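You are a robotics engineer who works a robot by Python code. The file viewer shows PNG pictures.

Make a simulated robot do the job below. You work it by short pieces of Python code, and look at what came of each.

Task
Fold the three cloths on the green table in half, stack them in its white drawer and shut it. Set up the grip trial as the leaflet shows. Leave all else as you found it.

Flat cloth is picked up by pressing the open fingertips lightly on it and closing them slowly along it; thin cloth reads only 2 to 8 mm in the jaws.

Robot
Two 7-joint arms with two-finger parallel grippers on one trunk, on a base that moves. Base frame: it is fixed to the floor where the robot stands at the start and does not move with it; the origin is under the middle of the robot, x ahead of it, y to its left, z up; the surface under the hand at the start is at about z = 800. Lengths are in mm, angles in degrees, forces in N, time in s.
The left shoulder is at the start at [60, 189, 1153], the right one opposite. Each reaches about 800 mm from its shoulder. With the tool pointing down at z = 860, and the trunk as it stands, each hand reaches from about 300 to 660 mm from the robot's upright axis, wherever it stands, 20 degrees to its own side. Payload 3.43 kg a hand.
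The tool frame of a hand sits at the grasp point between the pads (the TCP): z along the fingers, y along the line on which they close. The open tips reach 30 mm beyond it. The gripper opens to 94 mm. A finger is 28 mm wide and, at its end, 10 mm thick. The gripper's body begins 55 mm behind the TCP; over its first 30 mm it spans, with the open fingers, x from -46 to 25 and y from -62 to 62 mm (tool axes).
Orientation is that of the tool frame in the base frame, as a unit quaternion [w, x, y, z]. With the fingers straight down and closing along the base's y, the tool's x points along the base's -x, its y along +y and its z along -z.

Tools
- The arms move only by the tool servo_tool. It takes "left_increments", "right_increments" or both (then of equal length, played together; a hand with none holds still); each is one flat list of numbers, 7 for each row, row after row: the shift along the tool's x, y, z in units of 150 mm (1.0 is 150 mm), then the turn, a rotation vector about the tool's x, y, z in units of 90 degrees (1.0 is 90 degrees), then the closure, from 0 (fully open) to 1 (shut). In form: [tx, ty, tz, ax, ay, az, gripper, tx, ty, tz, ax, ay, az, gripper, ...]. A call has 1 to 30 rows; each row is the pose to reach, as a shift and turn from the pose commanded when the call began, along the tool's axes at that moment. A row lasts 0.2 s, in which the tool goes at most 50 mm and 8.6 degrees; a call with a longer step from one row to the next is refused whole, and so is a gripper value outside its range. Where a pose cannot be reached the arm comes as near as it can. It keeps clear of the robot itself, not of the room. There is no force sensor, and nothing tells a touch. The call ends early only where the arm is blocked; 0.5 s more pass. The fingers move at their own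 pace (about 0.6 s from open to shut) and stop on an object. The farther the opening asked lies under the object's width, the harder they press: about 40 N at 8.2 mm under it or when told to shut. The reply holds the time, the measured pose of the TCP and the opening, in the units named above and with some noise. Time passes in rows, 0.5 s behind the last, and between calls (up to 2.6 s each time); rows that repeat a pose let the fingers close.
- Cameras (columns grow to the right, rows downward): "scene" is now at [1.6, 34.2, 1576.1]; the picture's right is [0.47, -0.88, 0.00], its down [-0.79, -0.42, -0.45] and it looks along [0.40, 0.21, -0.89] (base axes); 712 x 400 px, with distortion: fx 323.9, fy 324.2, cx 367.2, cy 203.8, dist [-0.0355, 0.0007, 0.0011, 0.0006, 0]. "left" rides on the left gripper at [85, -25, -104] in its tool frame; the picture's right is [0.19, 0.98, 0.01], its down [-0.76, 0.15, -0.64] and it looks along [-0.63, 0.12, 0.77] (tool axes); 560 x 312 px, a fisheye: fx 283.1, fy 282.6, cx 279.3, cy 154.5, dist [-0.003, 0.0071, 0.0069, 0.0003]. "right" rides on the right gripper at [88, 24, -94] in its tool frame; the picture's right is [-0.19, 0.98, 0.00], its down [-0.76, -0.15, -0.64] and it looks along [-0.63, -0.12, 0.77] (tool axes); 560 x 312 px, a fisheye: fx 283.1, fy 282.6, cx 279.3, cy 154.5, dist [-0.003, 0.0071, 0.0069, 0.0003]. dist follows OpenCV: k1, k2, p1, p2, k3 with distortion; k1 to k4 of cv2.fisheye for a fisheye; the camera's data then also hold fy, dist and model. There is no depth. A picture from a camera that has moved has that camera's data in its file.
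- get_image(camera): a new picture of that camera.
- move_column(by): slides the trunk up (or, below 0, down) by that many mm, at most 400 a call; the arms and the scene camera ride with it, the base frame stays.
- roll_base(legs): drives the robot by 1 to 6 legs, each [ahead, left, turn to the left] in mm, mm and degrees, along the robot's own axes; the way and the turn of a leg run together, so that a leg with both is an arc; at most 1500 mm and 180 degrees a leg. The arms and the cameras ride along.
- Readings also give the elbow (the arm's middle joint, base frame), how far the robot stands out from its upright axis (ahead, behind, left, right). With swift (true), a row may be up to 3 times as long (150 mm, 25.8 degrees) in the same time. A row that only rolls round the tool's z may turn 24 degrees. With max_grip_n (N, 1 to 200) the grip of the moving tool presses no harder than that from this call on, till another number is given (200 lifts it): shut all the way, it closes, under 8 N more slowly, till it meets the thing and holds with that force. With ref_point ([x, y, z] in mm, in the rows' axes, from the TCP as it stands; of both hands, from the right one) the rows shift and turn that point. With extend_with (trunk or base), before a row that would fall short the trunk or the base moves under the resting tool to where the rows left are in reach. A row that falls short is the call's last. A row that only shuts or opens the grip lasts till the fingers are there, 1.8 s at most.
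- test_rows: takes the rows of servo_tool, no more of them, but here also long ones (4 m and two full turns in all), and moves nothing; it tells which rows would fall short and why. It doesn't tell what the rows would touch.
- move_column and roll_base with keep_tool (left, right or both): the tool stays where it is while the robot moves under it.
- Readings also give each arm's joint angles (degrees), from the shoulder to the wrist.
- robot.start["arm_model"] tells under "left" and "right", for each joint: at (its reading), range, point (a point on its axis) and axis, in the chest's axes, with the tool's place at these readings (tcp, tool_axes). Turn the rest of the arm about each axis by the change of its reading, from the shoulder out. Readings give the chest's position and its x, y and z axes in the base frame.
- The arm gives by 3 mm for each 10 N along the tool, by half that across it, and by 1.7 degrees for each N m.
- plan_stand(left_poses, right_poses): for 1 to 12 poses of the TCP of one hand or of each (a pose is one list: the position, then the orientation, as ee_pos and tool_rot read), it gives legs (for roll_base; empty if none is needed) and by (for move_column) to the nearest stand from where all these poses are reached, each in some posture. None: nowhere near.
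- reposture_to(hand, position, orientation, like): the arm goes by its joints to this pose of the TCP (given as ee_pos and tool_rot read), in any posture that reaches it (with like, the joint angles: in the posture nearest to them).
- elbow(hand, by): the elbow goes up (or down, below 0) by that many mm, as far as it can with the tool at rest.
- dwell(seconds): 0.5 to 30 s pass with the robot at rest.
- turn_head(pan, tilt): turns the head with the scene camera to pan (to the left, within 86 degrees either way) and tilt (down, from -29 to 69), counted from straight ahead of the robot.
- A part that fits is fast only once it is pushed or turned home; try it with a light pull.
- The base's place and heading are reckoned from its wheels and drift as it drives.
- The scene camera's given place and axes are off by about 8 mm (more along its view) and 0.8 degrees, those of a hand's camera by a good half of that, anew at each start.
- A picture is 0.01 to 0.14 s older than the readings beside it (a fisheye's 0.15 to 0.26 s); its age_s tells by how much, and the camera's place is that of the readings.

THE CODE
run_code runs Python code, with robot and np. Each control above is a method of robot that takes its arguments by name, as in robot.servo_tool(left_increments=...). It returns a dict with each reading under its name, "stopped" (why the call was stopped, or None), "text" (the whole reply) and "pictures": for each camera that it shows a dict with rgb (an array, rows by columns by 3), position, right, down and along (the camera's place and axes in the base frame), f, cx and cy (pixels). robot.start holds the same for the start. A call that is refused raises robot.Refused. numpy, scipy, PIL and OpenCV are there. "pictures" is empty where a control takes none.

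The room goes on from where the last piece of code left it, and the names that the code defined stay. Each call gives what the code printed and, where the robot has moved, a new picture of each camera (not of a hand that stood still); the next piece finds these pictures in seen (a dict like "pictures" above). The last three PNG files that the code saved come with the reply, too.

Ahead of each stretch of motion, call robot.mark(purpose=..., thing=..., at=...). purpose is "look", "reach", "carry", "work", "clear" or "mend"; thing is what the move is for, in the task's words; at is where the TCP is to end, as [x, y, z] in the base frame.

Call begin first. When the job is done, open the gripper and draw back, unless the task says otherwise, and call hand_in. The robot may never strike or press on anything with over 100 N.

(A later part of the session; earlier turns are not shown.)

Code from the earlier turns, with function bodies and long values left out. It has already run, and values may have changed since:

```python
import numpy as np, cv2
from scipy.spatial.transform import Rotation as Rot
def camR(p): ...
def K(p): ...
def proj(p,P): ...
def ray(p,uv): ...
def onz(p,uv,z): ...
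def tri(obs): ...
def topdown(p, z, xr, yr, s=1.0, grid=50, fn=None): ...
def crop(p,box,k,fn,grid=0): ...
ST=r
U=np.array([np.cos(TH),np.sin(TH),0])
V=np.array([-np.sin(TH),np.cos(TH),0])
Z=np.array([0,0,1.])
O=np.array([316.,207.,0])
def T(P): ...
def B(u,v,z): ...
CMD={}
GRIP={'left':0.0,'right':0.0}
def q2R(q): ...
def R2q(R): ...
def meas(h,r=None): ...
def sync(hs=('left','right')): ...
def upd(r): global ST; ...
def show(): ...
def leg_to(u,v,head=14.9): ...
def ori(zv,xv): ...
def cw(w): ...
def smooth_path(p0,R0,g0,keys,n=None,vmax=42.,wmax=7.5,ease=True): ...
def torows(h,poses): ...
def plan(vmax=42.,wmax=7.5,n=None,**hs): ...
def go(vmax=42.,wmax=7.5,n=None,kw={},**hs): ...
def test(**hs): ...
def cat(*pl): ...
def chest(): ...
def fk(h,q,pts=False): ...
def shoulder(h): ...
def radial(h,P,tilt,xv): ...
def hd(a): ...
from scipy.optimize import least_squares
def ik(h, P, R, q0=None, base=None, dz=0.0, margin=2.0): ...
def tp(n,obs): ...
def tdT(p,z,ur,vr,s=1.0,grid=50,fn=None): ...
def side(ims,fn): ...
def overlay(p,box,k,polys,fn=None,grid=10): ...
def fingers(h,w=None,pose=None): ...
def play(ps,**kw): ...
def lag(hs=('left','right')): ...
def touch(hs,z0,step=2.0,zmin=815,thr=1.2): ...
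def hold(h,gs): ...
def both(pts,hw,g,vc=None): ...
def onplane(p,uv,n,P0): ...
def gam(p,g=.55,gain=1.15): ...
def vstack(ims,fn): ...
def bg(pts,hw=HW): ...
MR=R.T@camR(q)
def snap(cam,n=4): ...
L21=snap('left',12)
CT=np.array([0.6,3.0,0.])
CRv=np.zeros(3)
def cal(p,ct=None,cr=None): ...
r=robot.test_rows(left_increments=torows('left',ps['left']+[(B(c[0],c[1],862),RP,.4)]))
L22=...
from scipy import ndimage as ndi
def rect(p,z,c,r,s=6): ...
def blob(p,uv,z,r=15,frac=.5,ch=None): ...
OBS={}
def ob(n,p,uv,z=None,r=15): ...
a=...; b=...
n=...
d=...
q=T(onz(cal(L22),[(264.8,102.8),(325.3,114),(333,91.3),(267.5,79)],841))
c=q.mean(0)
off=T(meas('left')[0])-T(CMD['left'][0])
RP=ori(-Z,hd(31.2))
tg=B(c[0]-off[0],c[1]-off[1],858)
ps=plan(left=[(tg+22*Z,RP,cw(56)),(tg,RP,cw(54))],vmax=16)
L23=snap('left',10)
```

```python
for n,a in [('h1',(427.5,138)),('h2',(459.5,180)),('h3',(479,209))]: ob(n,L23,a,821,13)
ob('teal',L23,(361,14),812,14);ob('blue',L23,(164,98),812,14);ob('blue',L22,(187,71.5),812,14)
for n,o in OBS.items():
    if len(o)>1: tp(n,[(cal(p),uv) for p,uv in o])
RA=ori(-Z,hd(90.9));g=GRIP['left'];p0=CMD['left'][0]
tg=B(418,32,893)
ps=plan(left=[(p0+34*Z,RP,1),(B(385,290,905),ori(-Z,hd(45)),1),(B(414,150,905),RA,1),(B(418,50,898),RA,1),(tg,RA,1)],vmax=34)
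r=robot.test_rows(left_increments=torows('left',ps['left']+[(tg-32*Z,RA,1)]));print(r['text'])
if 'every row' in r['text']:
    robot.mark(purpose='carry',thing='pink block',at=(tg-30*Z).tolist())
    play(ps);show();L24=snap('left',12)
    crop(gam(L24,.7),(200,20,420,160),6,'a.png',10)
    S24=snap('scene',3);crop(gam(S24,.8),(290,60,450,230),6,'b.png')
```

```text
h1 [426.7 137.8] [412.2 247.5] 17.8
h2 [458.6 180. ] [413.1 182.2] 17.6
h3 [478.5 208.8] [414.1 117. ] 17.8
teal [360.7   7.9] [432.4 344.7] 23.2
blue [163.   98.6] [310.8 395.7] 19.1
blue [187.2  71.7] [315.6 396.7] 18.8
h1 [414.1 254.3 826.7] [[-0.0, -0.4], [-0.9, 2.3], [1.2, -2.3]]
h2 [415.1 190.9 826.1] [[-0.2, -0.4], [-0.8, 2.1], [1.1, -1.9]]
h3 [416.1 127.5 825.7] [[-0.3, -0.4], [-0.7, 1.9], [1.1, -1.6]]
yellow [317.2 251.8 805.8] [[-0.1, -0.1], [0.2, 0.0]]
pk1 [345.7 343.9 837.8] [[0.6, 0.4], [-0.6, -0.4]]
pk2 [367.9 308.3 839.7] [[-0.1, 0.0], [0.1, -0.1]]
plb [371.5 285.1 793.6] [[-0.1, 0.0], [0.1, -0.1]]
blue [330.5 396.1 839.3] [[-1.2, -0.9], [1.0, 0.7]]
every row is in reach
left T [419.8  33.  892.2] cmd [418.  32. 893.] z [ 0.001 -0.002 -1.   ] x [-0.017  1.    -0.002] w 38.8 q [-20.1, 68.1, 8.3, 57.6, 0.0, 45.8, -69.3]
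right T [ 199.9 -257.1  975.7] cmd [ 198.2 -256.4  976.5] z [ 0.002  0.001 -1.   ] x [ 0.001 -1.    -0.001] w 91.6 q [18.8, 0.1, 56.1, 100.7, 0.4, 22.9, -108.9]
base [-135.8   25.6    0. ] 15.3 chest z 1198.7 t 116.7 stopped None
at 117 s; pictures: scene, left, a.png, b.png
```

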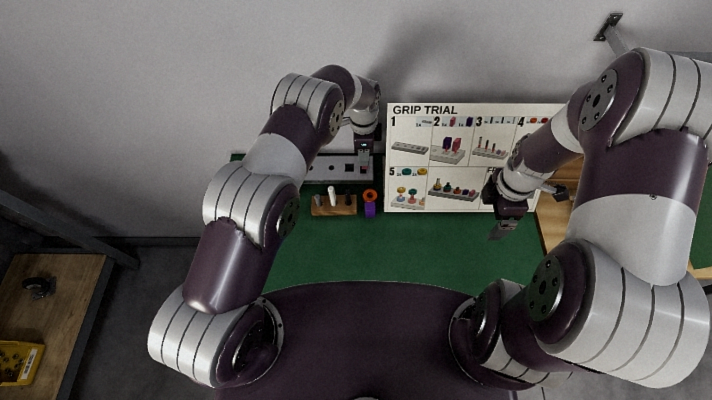

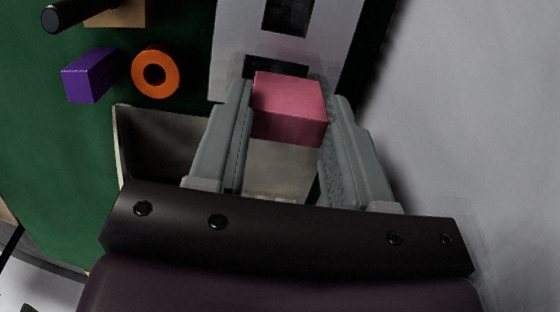

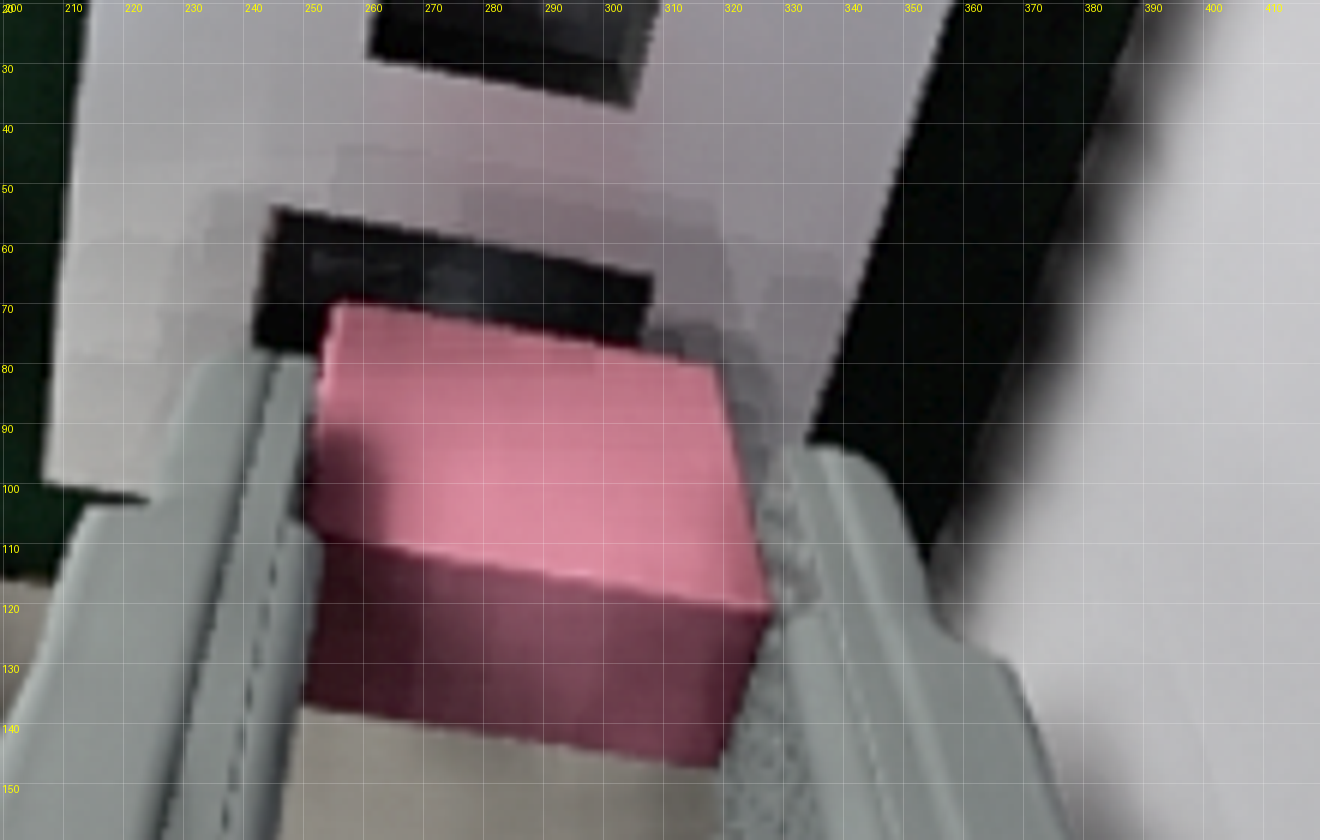

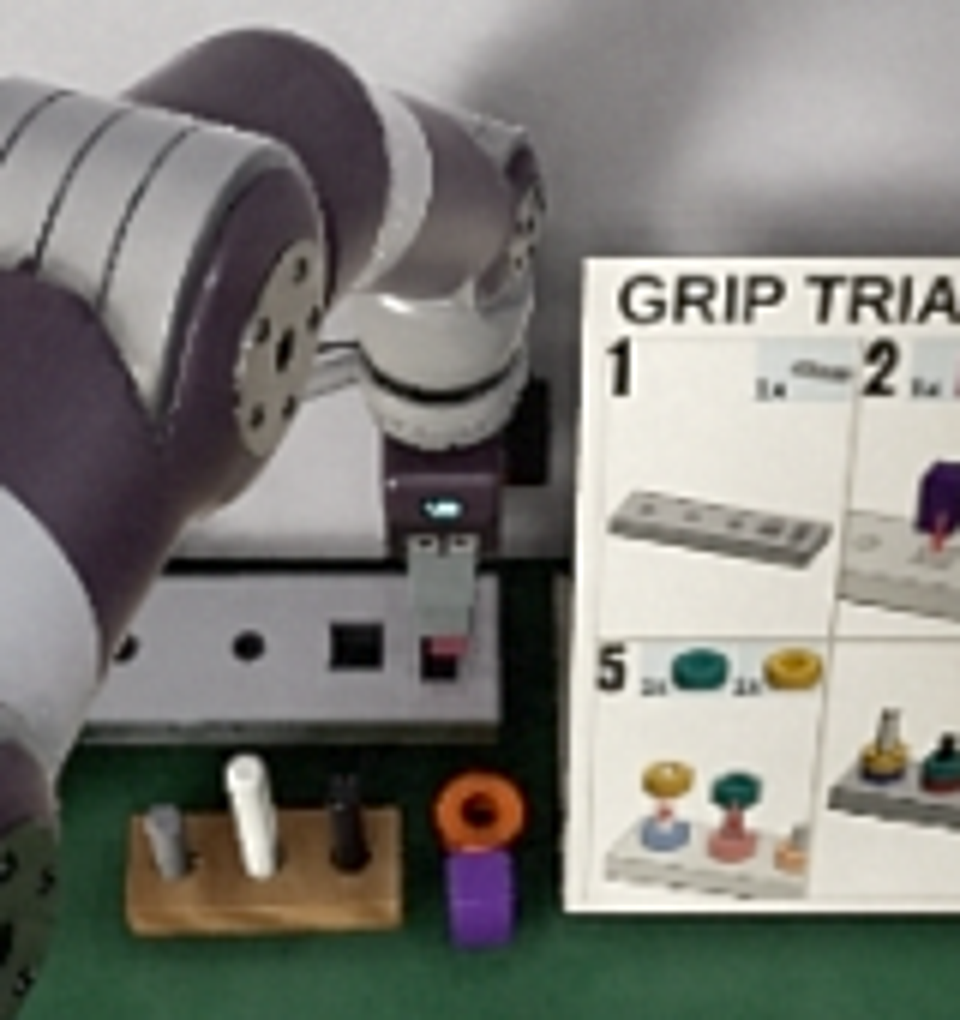

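```python
for n,p in [('21',L21),('22',L22),('23',L23),('24',L24)]:
    print(n,T(p['position']).round(1),T(p['tcp']).round(1),(p['R'].T@(p['position']-p['tcp'])).round(1),np.degrees(Rot.from_matrix(MR.T@p['R'].T@camR(p)).as_rotvec()).round(2),(np.degrees(Rot.from_matrix(camR(p)@camR(L21).T).as_rotvec())).round(2))
for i in range(4):
    q=robot.get_image(camera='left');pp=q['pictures']['left'];print(T(pp['position']).round(1),pp['along'],pp['age_s'],q['text'][:300])
side([tdT(gam(cal(p),.8),822,(280,480),(200,430),2.2,20) for p in (L21,L22,L23)],'a.png')
```

```text
21 [ 349.3  390.6 1051.9] [292.4 324.2 946. ] [  83.6  -26.4 -105.8] [0.01 0.02 0.01] [-0. -0.  0.]
22 [ 422.   400.6 1003.1] [364.6 334.9 897.1] [  83.3  -25.3 -106.1] [-0.01 -0.08 -0.04] [-0.1   0.16 -0.02]
23 [423.2 395.6 964.2] [365.  330.7 857.4] [  83.   -25.2 -107.2] [ 0.01 -0.03 -0.06] [-0.19  0.33 -0.49]
24 [397.9 112.9 995.6] [419.8  33.  892.2] [  80.1  -20.4 -103.6] [-0.04  0.35 -0.09] [-2.900e-01 -1.000e-02  5.962e+01]
[397.9 112.9 995.6] [ 0.2901 -0.5685 -0.7699] 0.221 taken
[397.9 112.9 995.6] [ 0.2901 -0.5685 -0.7699] 0.221 taken
[397.9 112.9 995.6] [ 0.2901 -0.5685 -0.7699] 0.221 taken
[397.9 112.9 995.6] [ 0.2901 -0.5685 -0.7699] 0.221 taken
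at 117 s; pictures: a.png
```

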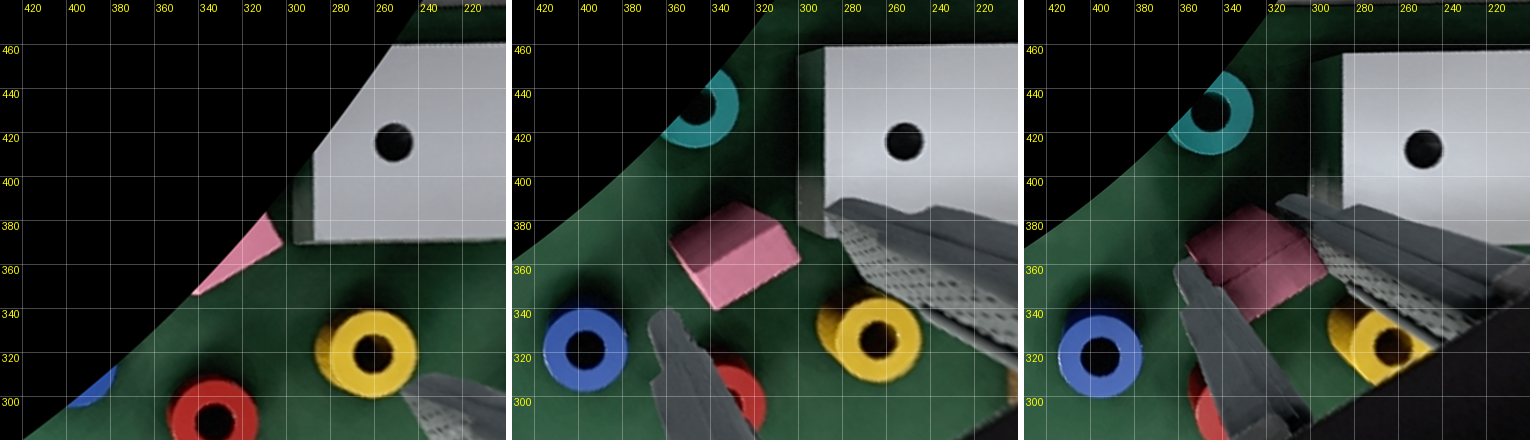

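```python
crop(gam(L24,.7),(235,45,330,95),14,'a.png',5)
p=cal(L24)
for z0 in (819,823):
  for g in (7,9,11):
    s=T(onz(p,[(244.5,53.6),(308.5,65.7),(241.3,77)],z0));b=T(onz(p,[(255,69.2),(318.7,80.7)],z0+g))
    ds=s[1]-s[0];db=b[1]-b[0]
    print(z0,g,'slot len',np.linalg.norm(ds).round(1),'w',np.linalg.norm(s[2]-s[0]).round(1),'blk len',np.linalg.norm(db).round(1),'ang',np.degrees(np.arctan2(ds[1],ds[0])).round(2),np.degrees(np.arctan2(db[1],db[0])).round(2),'edge diff',(s[:2].mean(0)-b.mean(0)).round(2), 'slot c',(s[:2].mean(0)).round(1))
t=T(onz(p,[(328.3,121),(319.3,147.6)],822+9+45));print(t,np.linalg.norm(t[1]-t[0]),T(onz(p,(318.7,80.7),831)))
```

```text
819 7 slot len 43.3 w 17.4 blk len 42.6 ang 0.43 1.24 edge diff [-8.44  6.61 -7.  ] slot c [411.2  45.6 819. ]
819 9 slot len 43.3 w 17.4 blk len 42.1 ang 0.43 1.24 edge diff [-8.2   5.77 -9.  ] slot c [411.2  45.6 819. ]
819 11 slot len 43.3 w 17.4 blk len 41.6 ang 0.43 1.24 edge diff [ -7.96   4.94 -11.  ] slot c [411.2  45.6 819. ]
823 7 slot len 42.3 w 17.0 blk len 41.6 ang 0.43 1.24 edge diff [-8.23  6.39 -7.  ] slot c [410.9  47.1 823. ]
823 9 slot len 42.3 w 17.0 blk len 41.1 ang 0.43 1.24 edge diff [-7.99  5.56 -9.  ] slot c [410.9  47.1 823. ]
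823 11 slot len 42.3 w 17.0 blk len 40.6 ang 0.43 1.24 edge diff [ -7.75   4.72 -11.  ] slot c [410.9  47.1 823. ]
[[440.06247518  39.52549395 876.        ]
 [440.61969084  21.75307968 876.        ]] 17.781147268677984 [439.73808461  41.57428635 831.        ]
at 117 s; pictures: a.png
```

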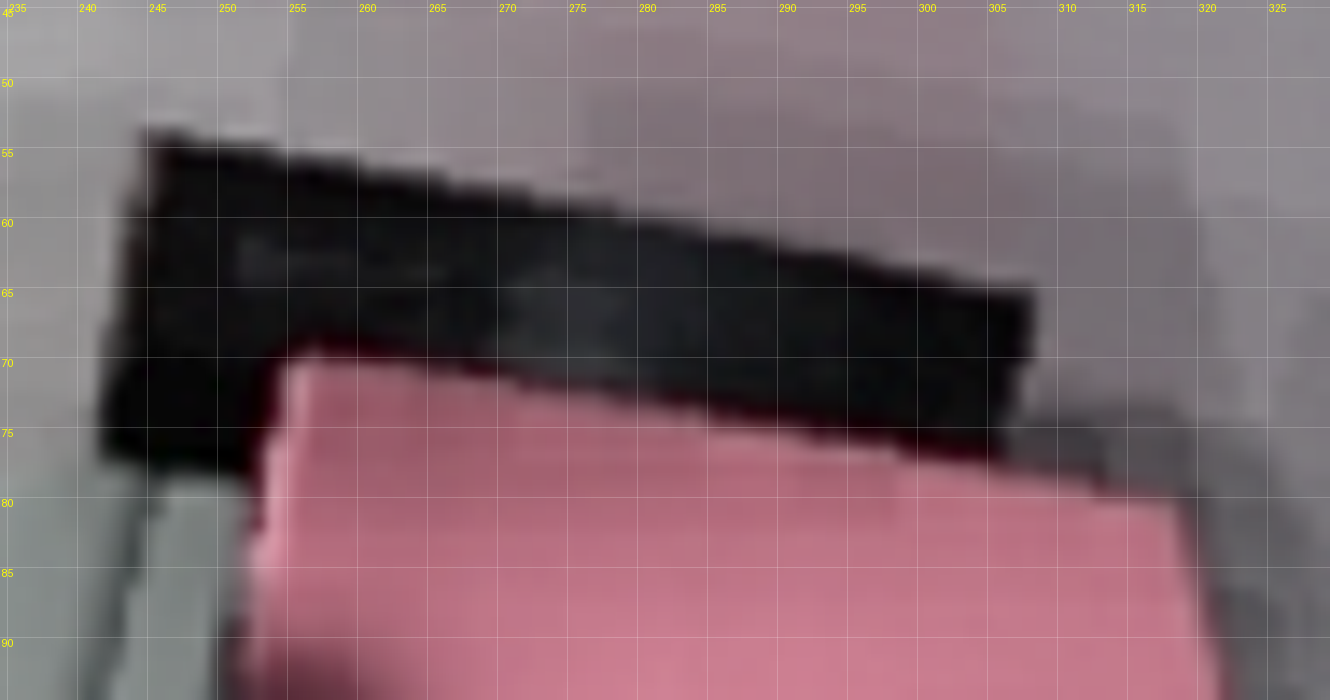

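```python
p=cal(L22)
b=T(onz(p,[(272.7,53.3),(323.5,63.5)],796));t=T(onz(p,[(267.5,79),(333,91.3)],841));print(b.round(1),t.round(1))
def nudge(du,dv,dz,dyaw=0.,g=None,vmax=6,n=None,h='left',kw={}):
    P,R=CMD[h];R2=Rot.from_euler('z',dyaw,degrees=True).as_matrix()@R
    return go(vmax=vmax,n=n,kw=kw,**{h:[(P+du*U+dv*V+dz*Z,R2,GRIP[h] if g is None else g)]})
m0=T(meas('left')[0])
nudge(-8.1,4.85,-5.5,-0.7);print((T(meas('left')[0])-m0).round(1),lag(('left',)))
L25=snap('left',12);crop(gam(L25,.7),(235,50,335,105),14,'a.png',5)
```

```text
[[363.8 353.9 796. ]
 [384.8 319.3 796. ]] [[361.  354.4 841. ]
 [383.6 317.7 841. ]]
[-8.5  4.4 -5.5] {'left': [1.3, 0.6, -0.8]}
at 118 s; pictures: scene, left, a.png
```

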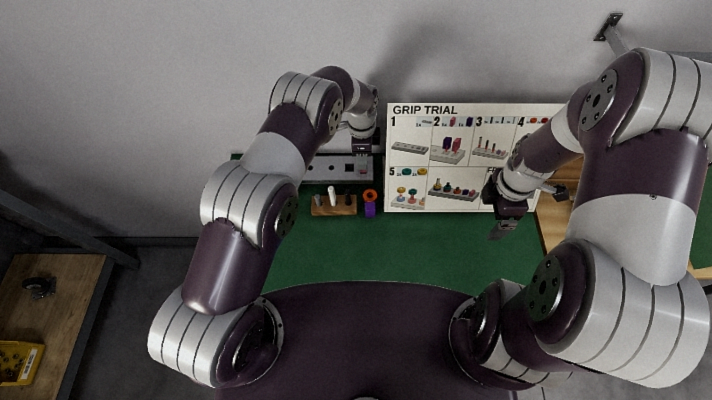

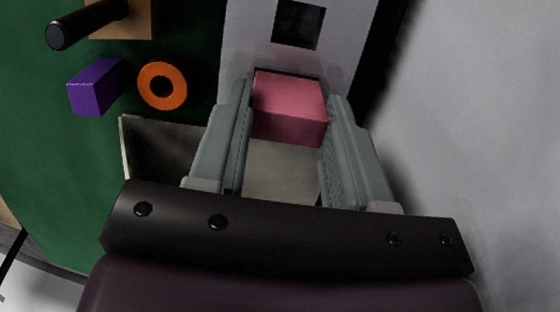

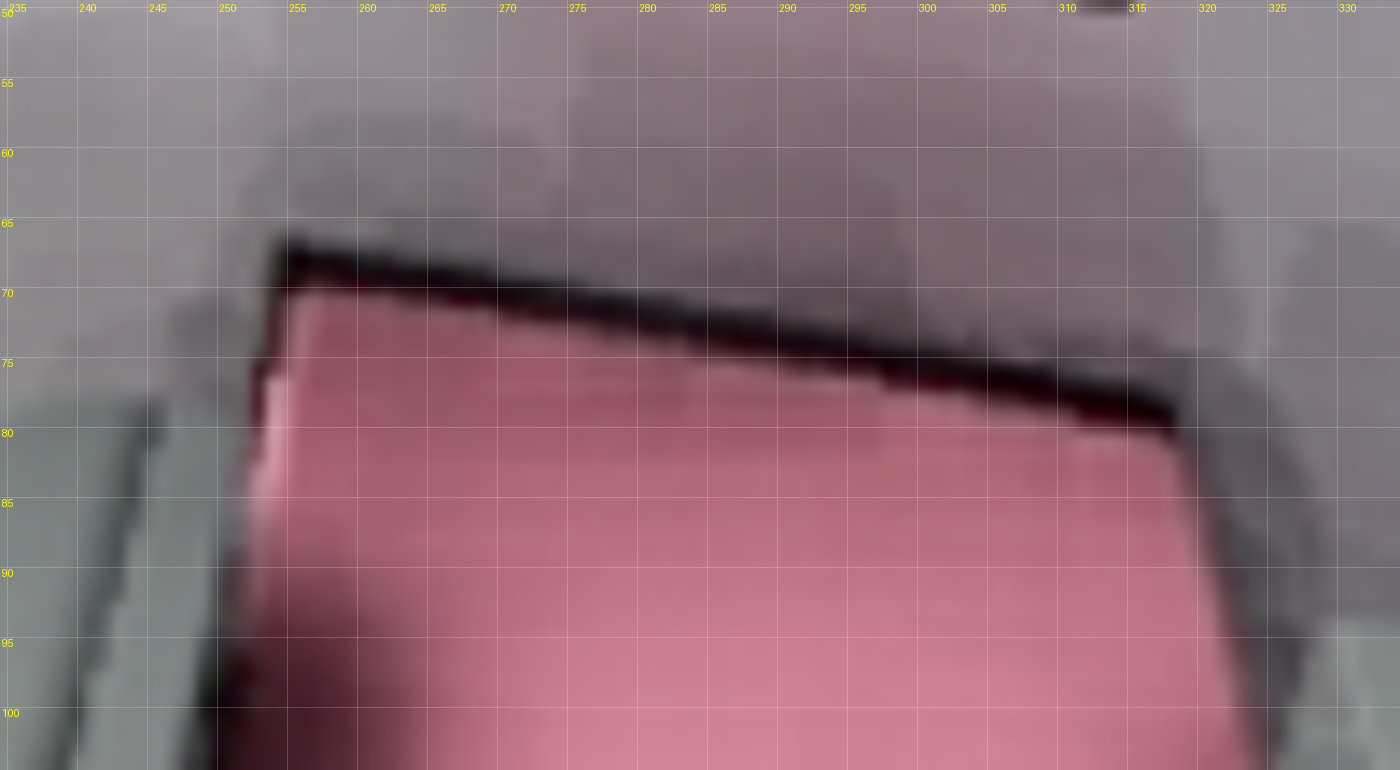

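```python
def sink(total,step,thr=1.5,vmax=5,h='left',l0=None):
    l0=np.array(lag((h,))[h]) if l0 is None else l0;d=0
    for s in step:
        nudge(0,0,-s,vmax=vmax,h=h);d+=s;l=np.array(lag((h,))[h])-l0
        print('down',d,'z',meas(h)[0][2].round(1),'lag',l.round(1),ST[h+'_gripper_width'])
        if l[2]>thr or ST['stopped']: return False
    return True
L0lag=np.array(lag(('left',))['left'])
sink(0,[8,12,4,3],l0=L0lag)
L26=snap('left',8);crop(gam(L26,.7),(200,20,420,160),6,'a.png',10)
```

```text
down 8 z 878.4 lag [ 0.3  0.  -0.3] 38.8
down 20 z 866.7 lag [-0.2 -0.1  0. ] 38.8
down 24 z 863.8 lag [0.1 0.1 1.1] 38.8
down 27 z 863.6 lag [0.  0.2 3.9] 38.8
at 120 s; pictures: scene, left, a.png
```

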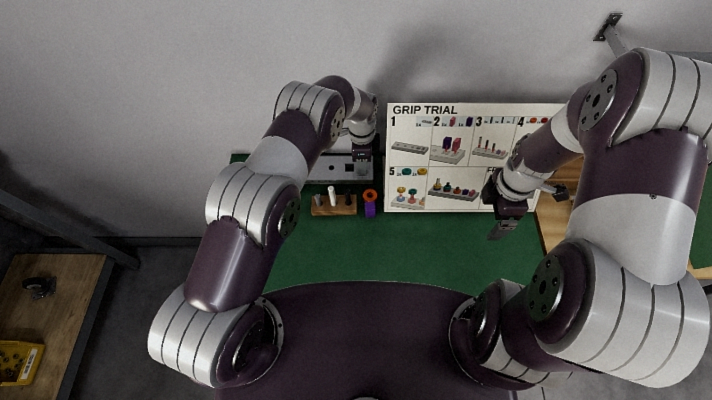

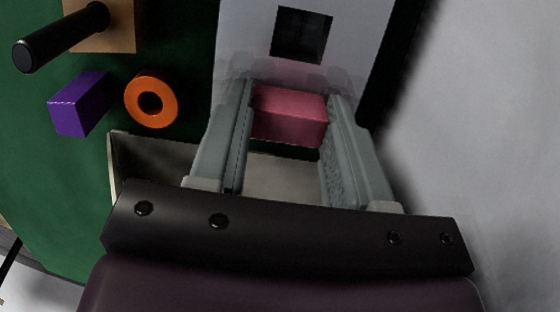

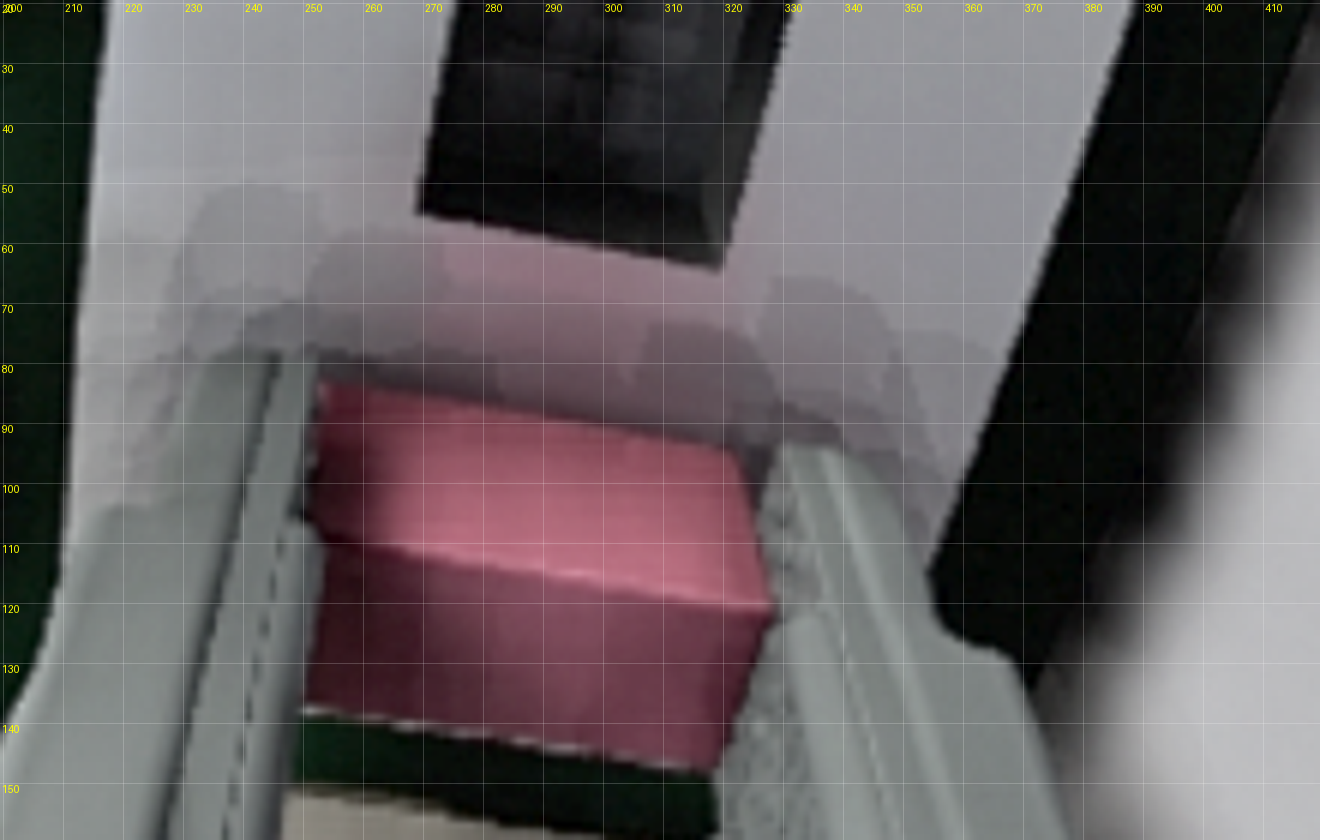

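```python
robot.mark(purpose='work',thing='pink block',at=meas('left')[0].tolist())
nudge(0,0,-5,vmax=3);print('press z',meas('left')[0][2].round(1),(np.array(lag(('left',))['left'])-L0lag).round(1))
L27=snap('left',6)
zc=meas('left')[0][2]-L0lag[2]
nudge(0,0,zc+2.5-CMD['left'][0][2],vmax=5);print('pull z',meas('left')[0][2].round(1),(np.array(lag(('left',))['left'])-L0lag).round(1))
L28=snap('left',6)
vstack([crop(gam(p,.7),(230,45,350,130),5,'_t.jpg',10) for p in (L26,L27,L28)],'a.png')
```

```text
press z 863.5 [0.1 0.2 8.8]
pull z 865.6 [ 0.1 -0.1 -0.4]
at 122 s; pictures: scene, a.png
```

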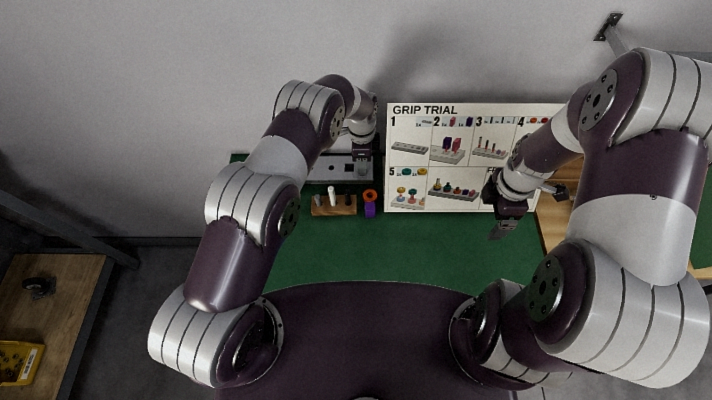

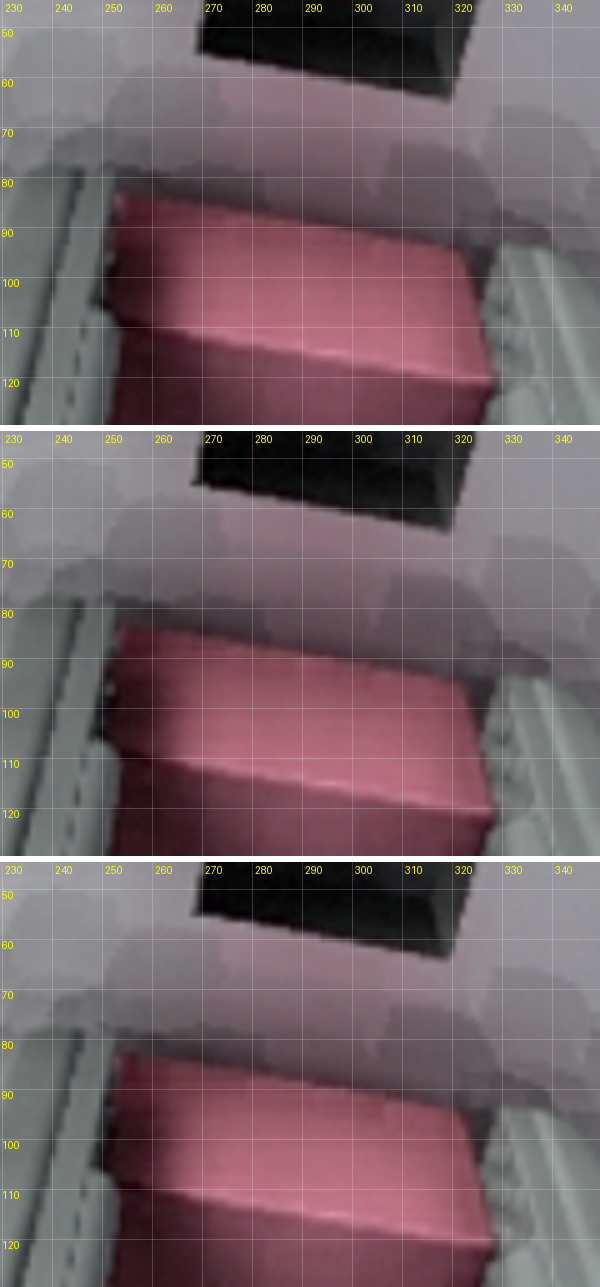

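```python
crop(gam(L26,.5,1.3),(260,0,350,75),12,'a.png',5)
def zdrop(p,uv0,z0,uv1):
    P=onz(p,uv0,z0);zs=np.arange(z0-60,z0+120,.1);d=np.linalg.norm(proj(p,np.c_[np.tile(P[:2],(len(zs),1)),zs])-uv1,axis=1);return round(zs[d.argmin()]-z0,1),d.min().round(1)
p=cal(L26,[0.6,0,0],[1.1,0,0])
print('sign check',proj(p,L26['tcp']+L26['R']@[14,20,30]),proj(cal(L26),L26['tcp']+L26['R']@[14,20,30]))
for p in (cal(L26),cal(L26,[0.6,0,0],[-1.1,0,0])):
    print('sq depth',zdrop(p,(320,64.5),823,(316.5,52.5)),'block above',zdrop(p,(322.3,95),823,(328.3,121)),'block below',zdrop(p,(322.3,95),823,(318.7,80.8)))
```

```text
sign check [328.72964876 106.14500748] [328.65878238  95.37752317]
sq depth (np.float64(-20.0), np.float64(0.7)) block above (np.float64(27.7), np.float64(1.0)) block below (np.float64(-19.6), np.float64(0.4))
sq depth (np.float64(-19.0), np.float64(0.4)) block above (np.float64(26.9), np.float64(0.7)) block below (np.float64(-18.9), np.float64(0.2))
at 122 s; pictures: a.png
```

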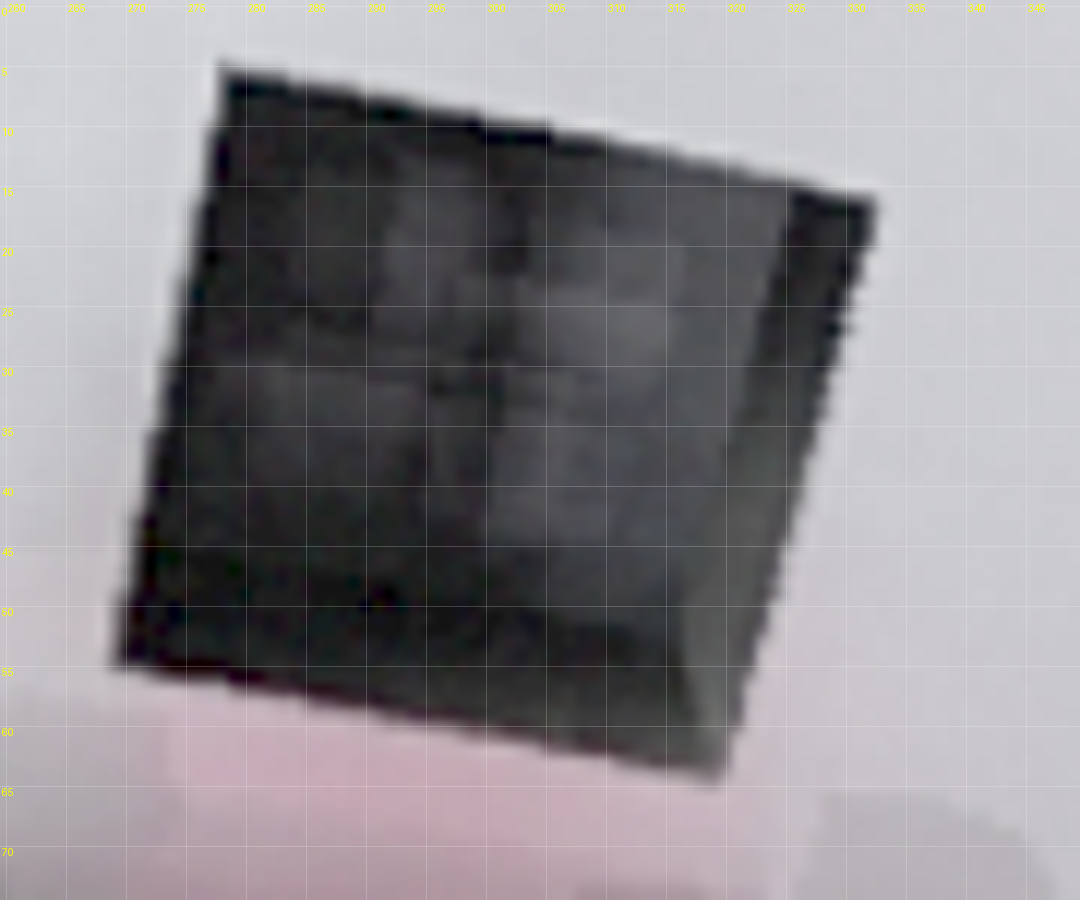

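```python
crop(gam(L26,.6,1.2),(0,0,200,150),7,'a.png',10)
crop(gam(L24,.6,1.2),(20,0,220,130),7,'b.png',10)
p=cal(L26);q=T(onz(p,[(277.7,4.8),(332.8,16.2),(320,64.7),(268.7,55)],823));print(q.round(1),q.mean(0).round(1),[np.linalg.norm(q[i]-q[i-1]).round(1) for i in range(4)],T(L26['tcp']))
```

```text
[[395.1  92.  823. ]
 [423.6  92.4 823. ]
 [424.2  64.1 823. ]
 [395.7  63.9 823. ]] [409.7  78.1 823. ] [np.float64(28.1), np.float64(28.6), np.float64(28.3), np.float64(28.5)] [411.20257586  37.63165697 863.6       ]
at 122 s; pictures: a.png, b.png
```

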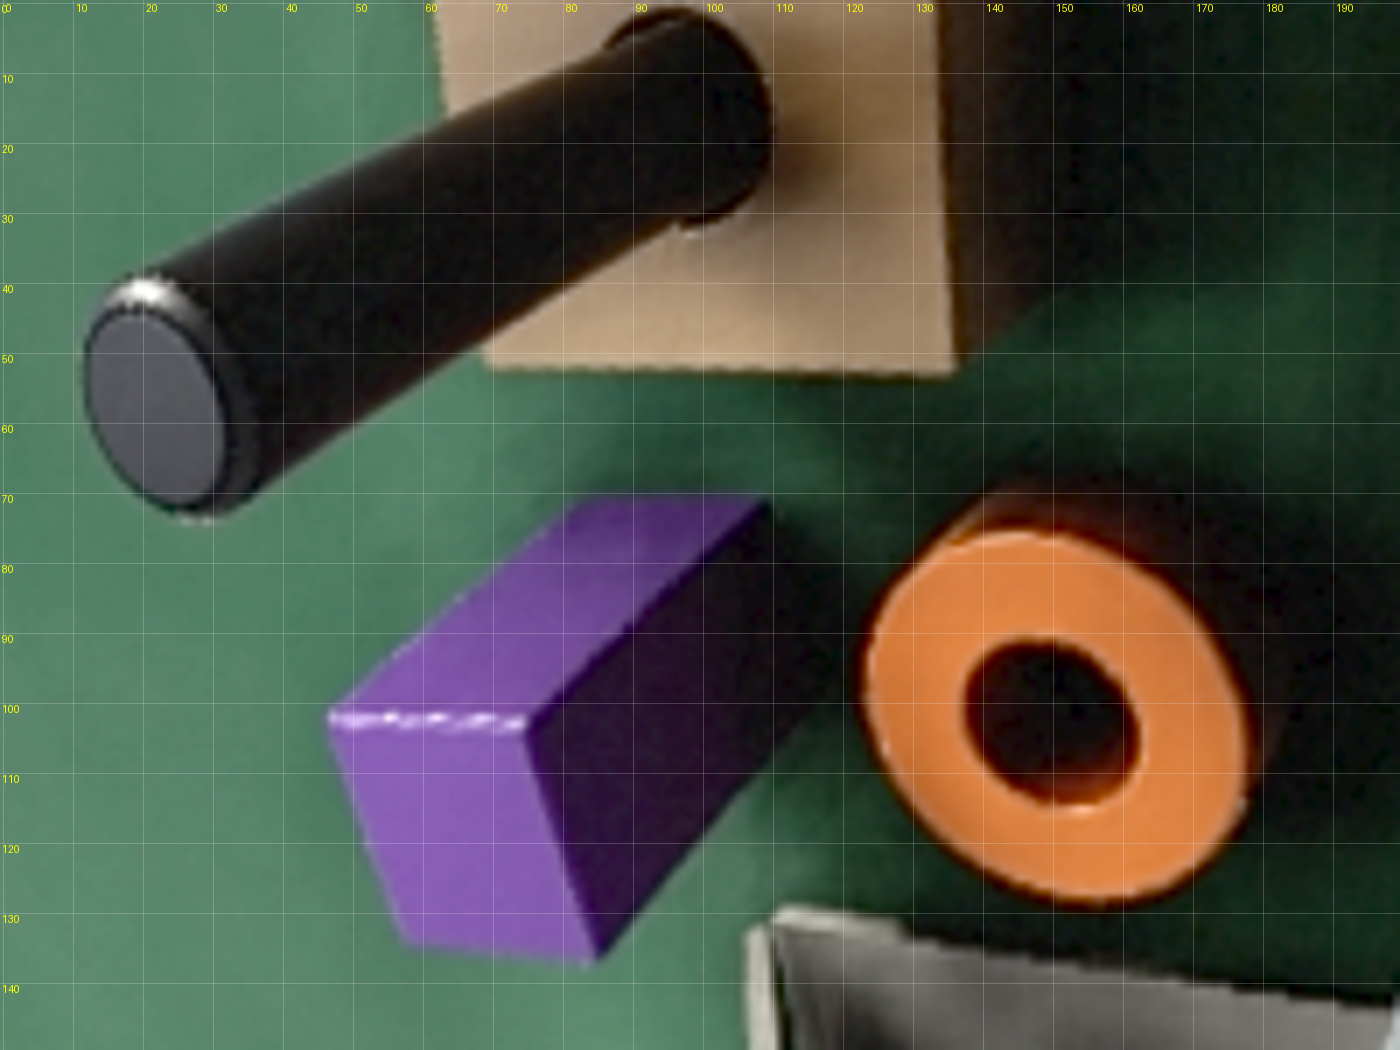

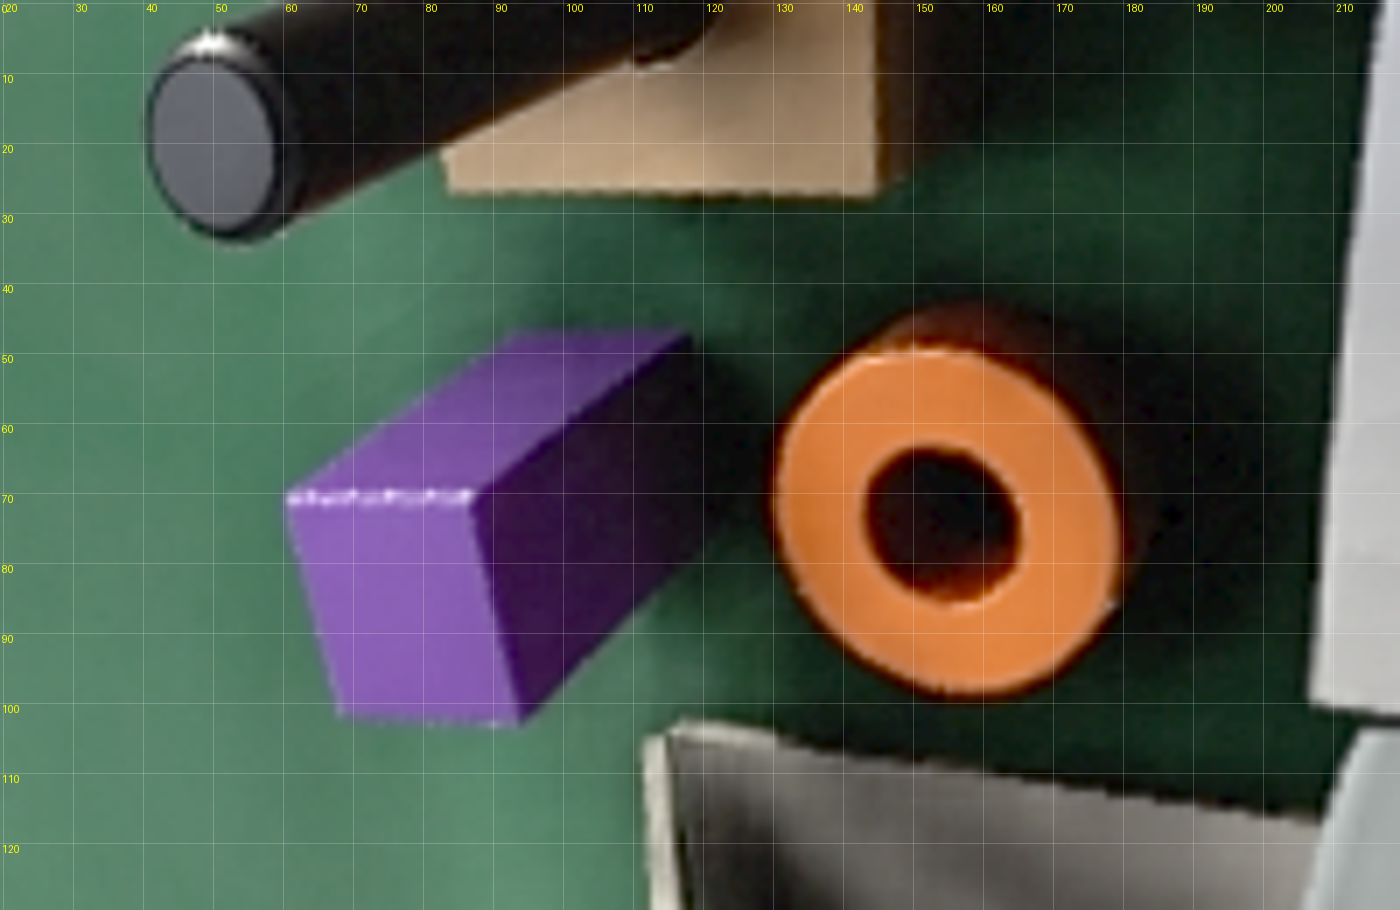

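```python
top26=[(46.2,101.3),(75,102),(85,137.3),(56.7,134.6)];bot26=[(83.5,70),(110.2,70.5)]
top24=[(60,69.6),(87.3,69.8),(94,103.3),(67.7,102.2)];bot24=[(93,46.5),(118.5,46.8)]
top22=[(267.5,79),(333,91.3)];bot22=[(272.7,53.3),(323.5,63.5)]
tips=[(L21,(247,84.5),(14,-1,30)),(L21,(355.3,104.3),(14,1,30)),(L21,(340.5,142),(-14,1,30)),(L24,(252,79),(14,-1,30)),(L24,(330,93.5),(14,1,30)),(L22,(244.3,83.3),(14,-1,30)),(L22,(354,102.7),(14,1,30)),(L22,(339.7,141),(-14,1,30))]
def res(x):
    ct,cr,g0,H=x[:3],x[3:6],x[6],x[7];r=[]
    for p,uv,(a,s,c) in tips:
        r+=list((proj(cal(p,ct,cr),p['tcp']+p['R']@[a,s*(p['w']+g0)/2,c])-uv)/1.0)
    for p,t,b in((L26,top26,bot26),(L24,top24,bot24),(L22,top22,bot22)):
        q=cal(p,ct,cr);A=onz(q,t[:2],798+H);Bm=onz(q,b,798);r+=list(((A-Bm)[:,:2]/.5).ravel())
    for z,a,b in((798+H,top26,top24),(798,bot26,bot24)):
        r+=list(((onz(cal(L26,ct,cr),a,z)-onz(cal(L24,ct,cr),b,z))[:,:2]/1.5).ravel())
    r+=list(ct/np.array([3,3,5]))+list(cr/.6)+[(g0-2)/3]
    return np.array(r)
s=least_squares(res,[0,0,0,0,0,0,2,46.]);print(s.x.round(2),res(s.x).round(1))
CT,CRv=s.x[:3],s.x[3:6];HB=s.x[7]
for p,t in((L26,top26),(L24,top24)):
    q=T(onz(cal(p),t,798+HB));d=q[1]-q[0]+q[2]-q[3];e=q[0]-q[3]+q[1]-q[2]
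    print('purple',q.mean(0).round(1),(np.linalg.norm(d)/2).round(1),(np.linalg.norm(e)/2).round(1),np.degrees(np.arctan2(d[1],d[0])).round(1),np.degrees(np.arctan2(e[1],e[0])).round(1))
q=T(onz(cal(L26),[(277.7,4.8),(332.8,16.2),(320,64.7),(268.7,55)],824));print('sq',q.mean(0).round(1),[np.linalg.norm(q[i]-q[i-1]).round(1) for i in range(4)])
print('orange',blob(cal(L26),(150,102.5),814,14)[1:],blob(cal(L24),(154,75),814,14)[1:])
print('leaflet corner',T(onz(cal(L26),(106,132),798)).round(1))
tp('black top',[(cal(L26),(21.5,57.5)),(cal(L24),(50,20))])
```

```text
[ 3.14  2.18  3.26 -0.33 -0.82 -0.16  2.57 45.68] [-0.6 -1.1  0.2 -0.8 -0.1  0.7  0.1  1.1 -0.1  0.8  0.8 -1.   0.3 -0.2
 -0.4  0.8 -0.8 -0.2 -0.2  1.6  0.4  0.6  0.   1.4 -3.4  0.5  0.1 -2.1
 -0.3 -0.7 -0.4 -0.5 -0.6 -0.7 -0.8 -0.6  0.1 -0.5 -0.3 -0.6  1.   0.7
  0.7 -0.6 -1.4 -0.3  0.2]
purple [273.5  15.1 843.7] 25.8 26.5 4.6 91.3
purple [274.4  15.9 843.7] 25.6 26.6 4.5 92.5
sq [410.   76.9 824. ] [np.float64(27.4), np.float64(27.7), np.float64(27.5), np.float64(27.7)]
orange (array([323.87110871,  15.7601177 ]), np.float64(18.400424332176655)) (array([324.84017185,  16.53243906]), np.float64(18.311793500693966))
leaflet corner [272. -29. 798.]
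black top [300.8  78.1 888.2] [[0.1, 0.4], [-0.1, -0.3]]
at 122 s; pictures: none, as the robot has not moved
```

```python
P,R=CMD['left'];Ps=np.r_[P[:2],863.0]
RQ=ori(-Z,hd(92.7));off=np.array([1.2,0.7,-0.7])
tg=B(274-off[0],15.5-off[1],893)
robot.mark(purpose='clear',thing='pink block',at=(Ps+35*Z).tolist())
play({'left':[(Ps,R,1),(Ps,R,cw(44)),(Ps,R,cw(52)),(Ps+6*Z,R,cw(52)),(Ps+22*Z,R,cw(52))]})
robot.mark(purpose='reach',thing='purple block',at=B(274,15.5,858).tolist())
go(vmax=30,left=[(B(400,38,900),R,cw(50)),(B(310,36,902),RQ,cw(44)),(tg,RQ,cw(44))]);show()
L29=snap('left',12);crop(gam(L29,.7),(200,20,560,200),4,'a.png',10)
```

```text
left T [274.2  15.2 891.8] cmd [272.8  14.8 893. ] z [-0.004  0.002 -1.   ] x [-0.044  0.999  0.002] w 44.8 q [-29.5, 44.4, 24.8, 89.1, 0.1, 21.8, -58.4]
right T [ 199.8 -257.1  975.8] cmd [ 198.2 -256.4  976.5] z [ 0.002  0.001 -1.   ] x [ 0.001 -1.    -0.001] w 91.6 q [18.7, 0.2, 56.1, 100.6, 0.4, 23.0, -108.8]
base [-135.8   25.6    0. ] 15.3 chest z 1198.6 t 125.4 stopped None
at 125 s; pictures: scene, left, a.png
```

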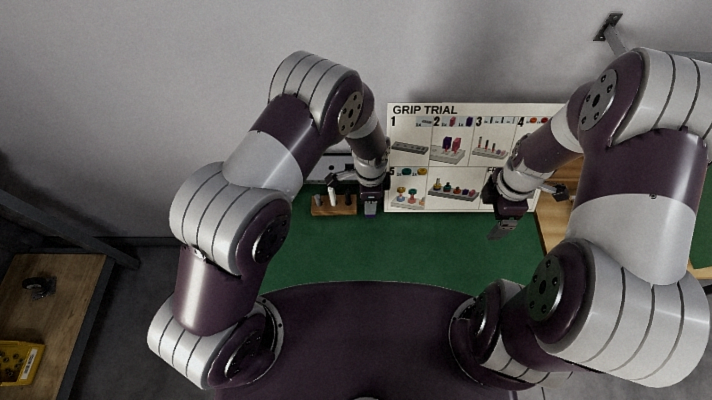

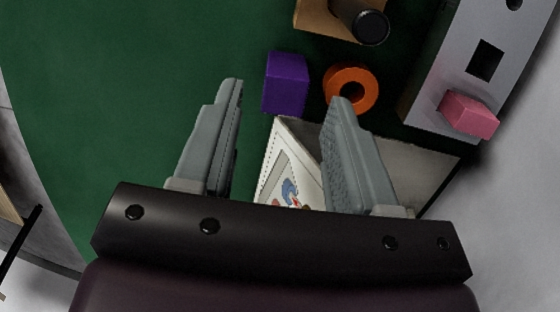

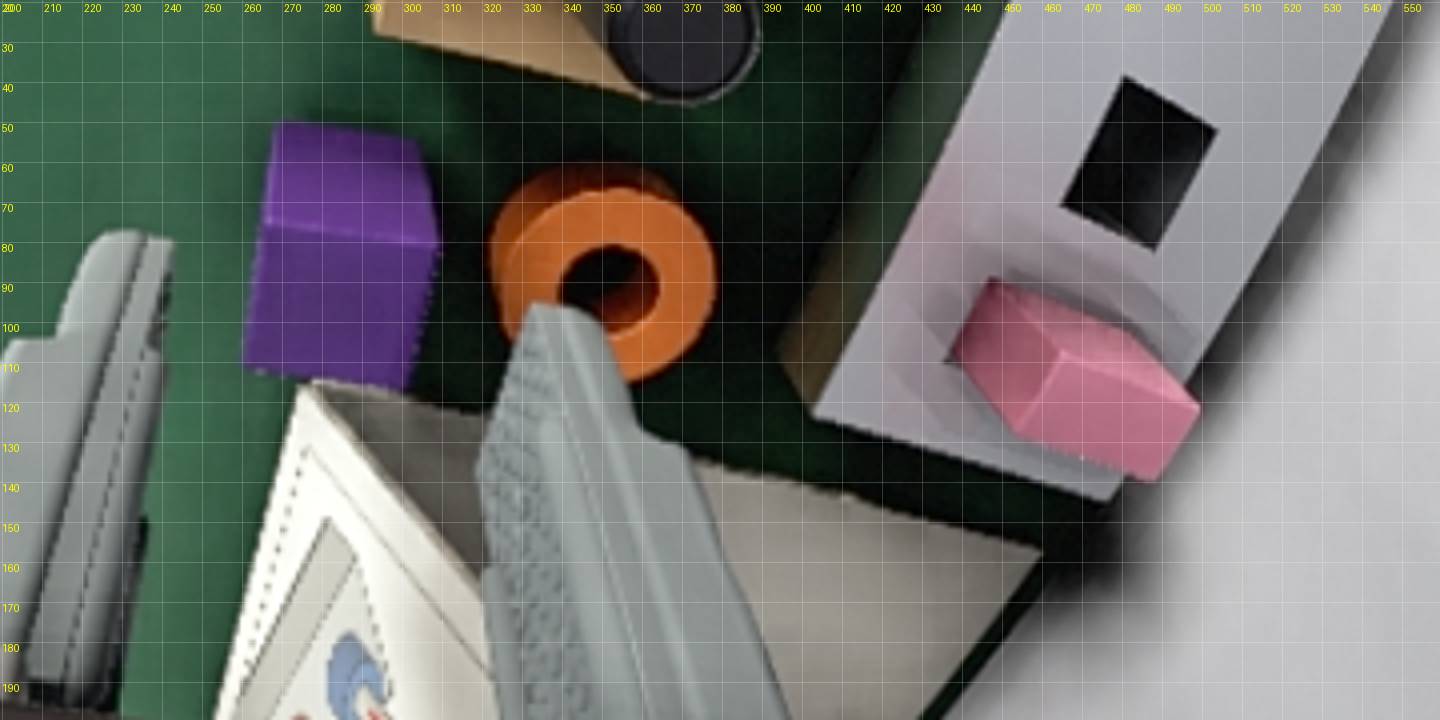

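```python
p=cal(L29);q=T(onz(p,[(265.2,74),(309.7,80.5),(301,117.3),(260,111.5)],798+HB));d=q[1]-q[0]+q[2]-q[3];e=q[0]-q[3]+q[1]-q[2];c=q.mean(0)
print('purple',c.round(1),(np.linalg.norm(d)/2).round(1),(np.linalg.norm(e)/2).round(1),np.degrees(np.arctan2(d[1],d[0])).round(1),np.degrees(np.arctan2(e[1],e[0])).round(1))
q=T(onz(p,[(480.5,38),(504,52),(488,82.5),(464.5,71)],824));print('sq',q.mean(0).round(1),q.round(1).tolist())
print('leaflet',T(onz(p,(274,115),798)).round(1),'plate corner',T(onz(p,(402,123),824)).round(1))
ya=(np.degrees(np.arctan2(d[1],d[0]))+np.degrees(np.arctan2(e[1],e[0]))+90)/2;print(ya)
off=T(meas('left')[0])-T(CMD['left'][0])
RQ=ori(-Z,hd(ya));tg=B(c[0]-off[0],c[1]-off[1],858.5)
ps=plan(left=[(tg+22*Z,RQ,cw(42)),(tg,RQ,cw(40))],vmax=16)
ps['left']+=[(tg,RQ,cw(32)),(tg,RQ,cw(26)),(tg,RQ,1)]
play(ps);show();ZG=meas('left')[0][2]
```

```text
purple [274.6  14.3 843.7] 25.7 25.6 4.6 94.5
sq [409.8  75.8 824. ] [[396.1, 89.4, 824.0], [423.1, 89.5, 824.0], [423.5, 62.1, 824.0], [396.5, 62.0, 824.0]]
leaflet [276.5 -28.  798. ] plate corner [368.    6.2 824. ]
94.54841000134388
left T [273.7  14.1 857.7] cmd [273.2  13.9 858.5] z [-0.001  0.002 -1.   ] x [-0.078  0.997  0.002] w 24.7 q [-29.7, 49.7, 25.7, 85.6, 0.0, 19.1, -56.3]
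right T [ 199.8 -257.3  975.7] cmd [ 198.2 -256.4  976.5] z [ 0.002  0.004 -1.   ] x [ 0.001 -1.    -0.004] w 91.6 q [18.8, 0.2, 56.1, 100.6, 0.4, 22.9, -108.9]
base [-135.8   25.6    0. ] 15.3 chest z 1198.6 t 127.7 stopped None
at 128 s; pictures: scene, left
```

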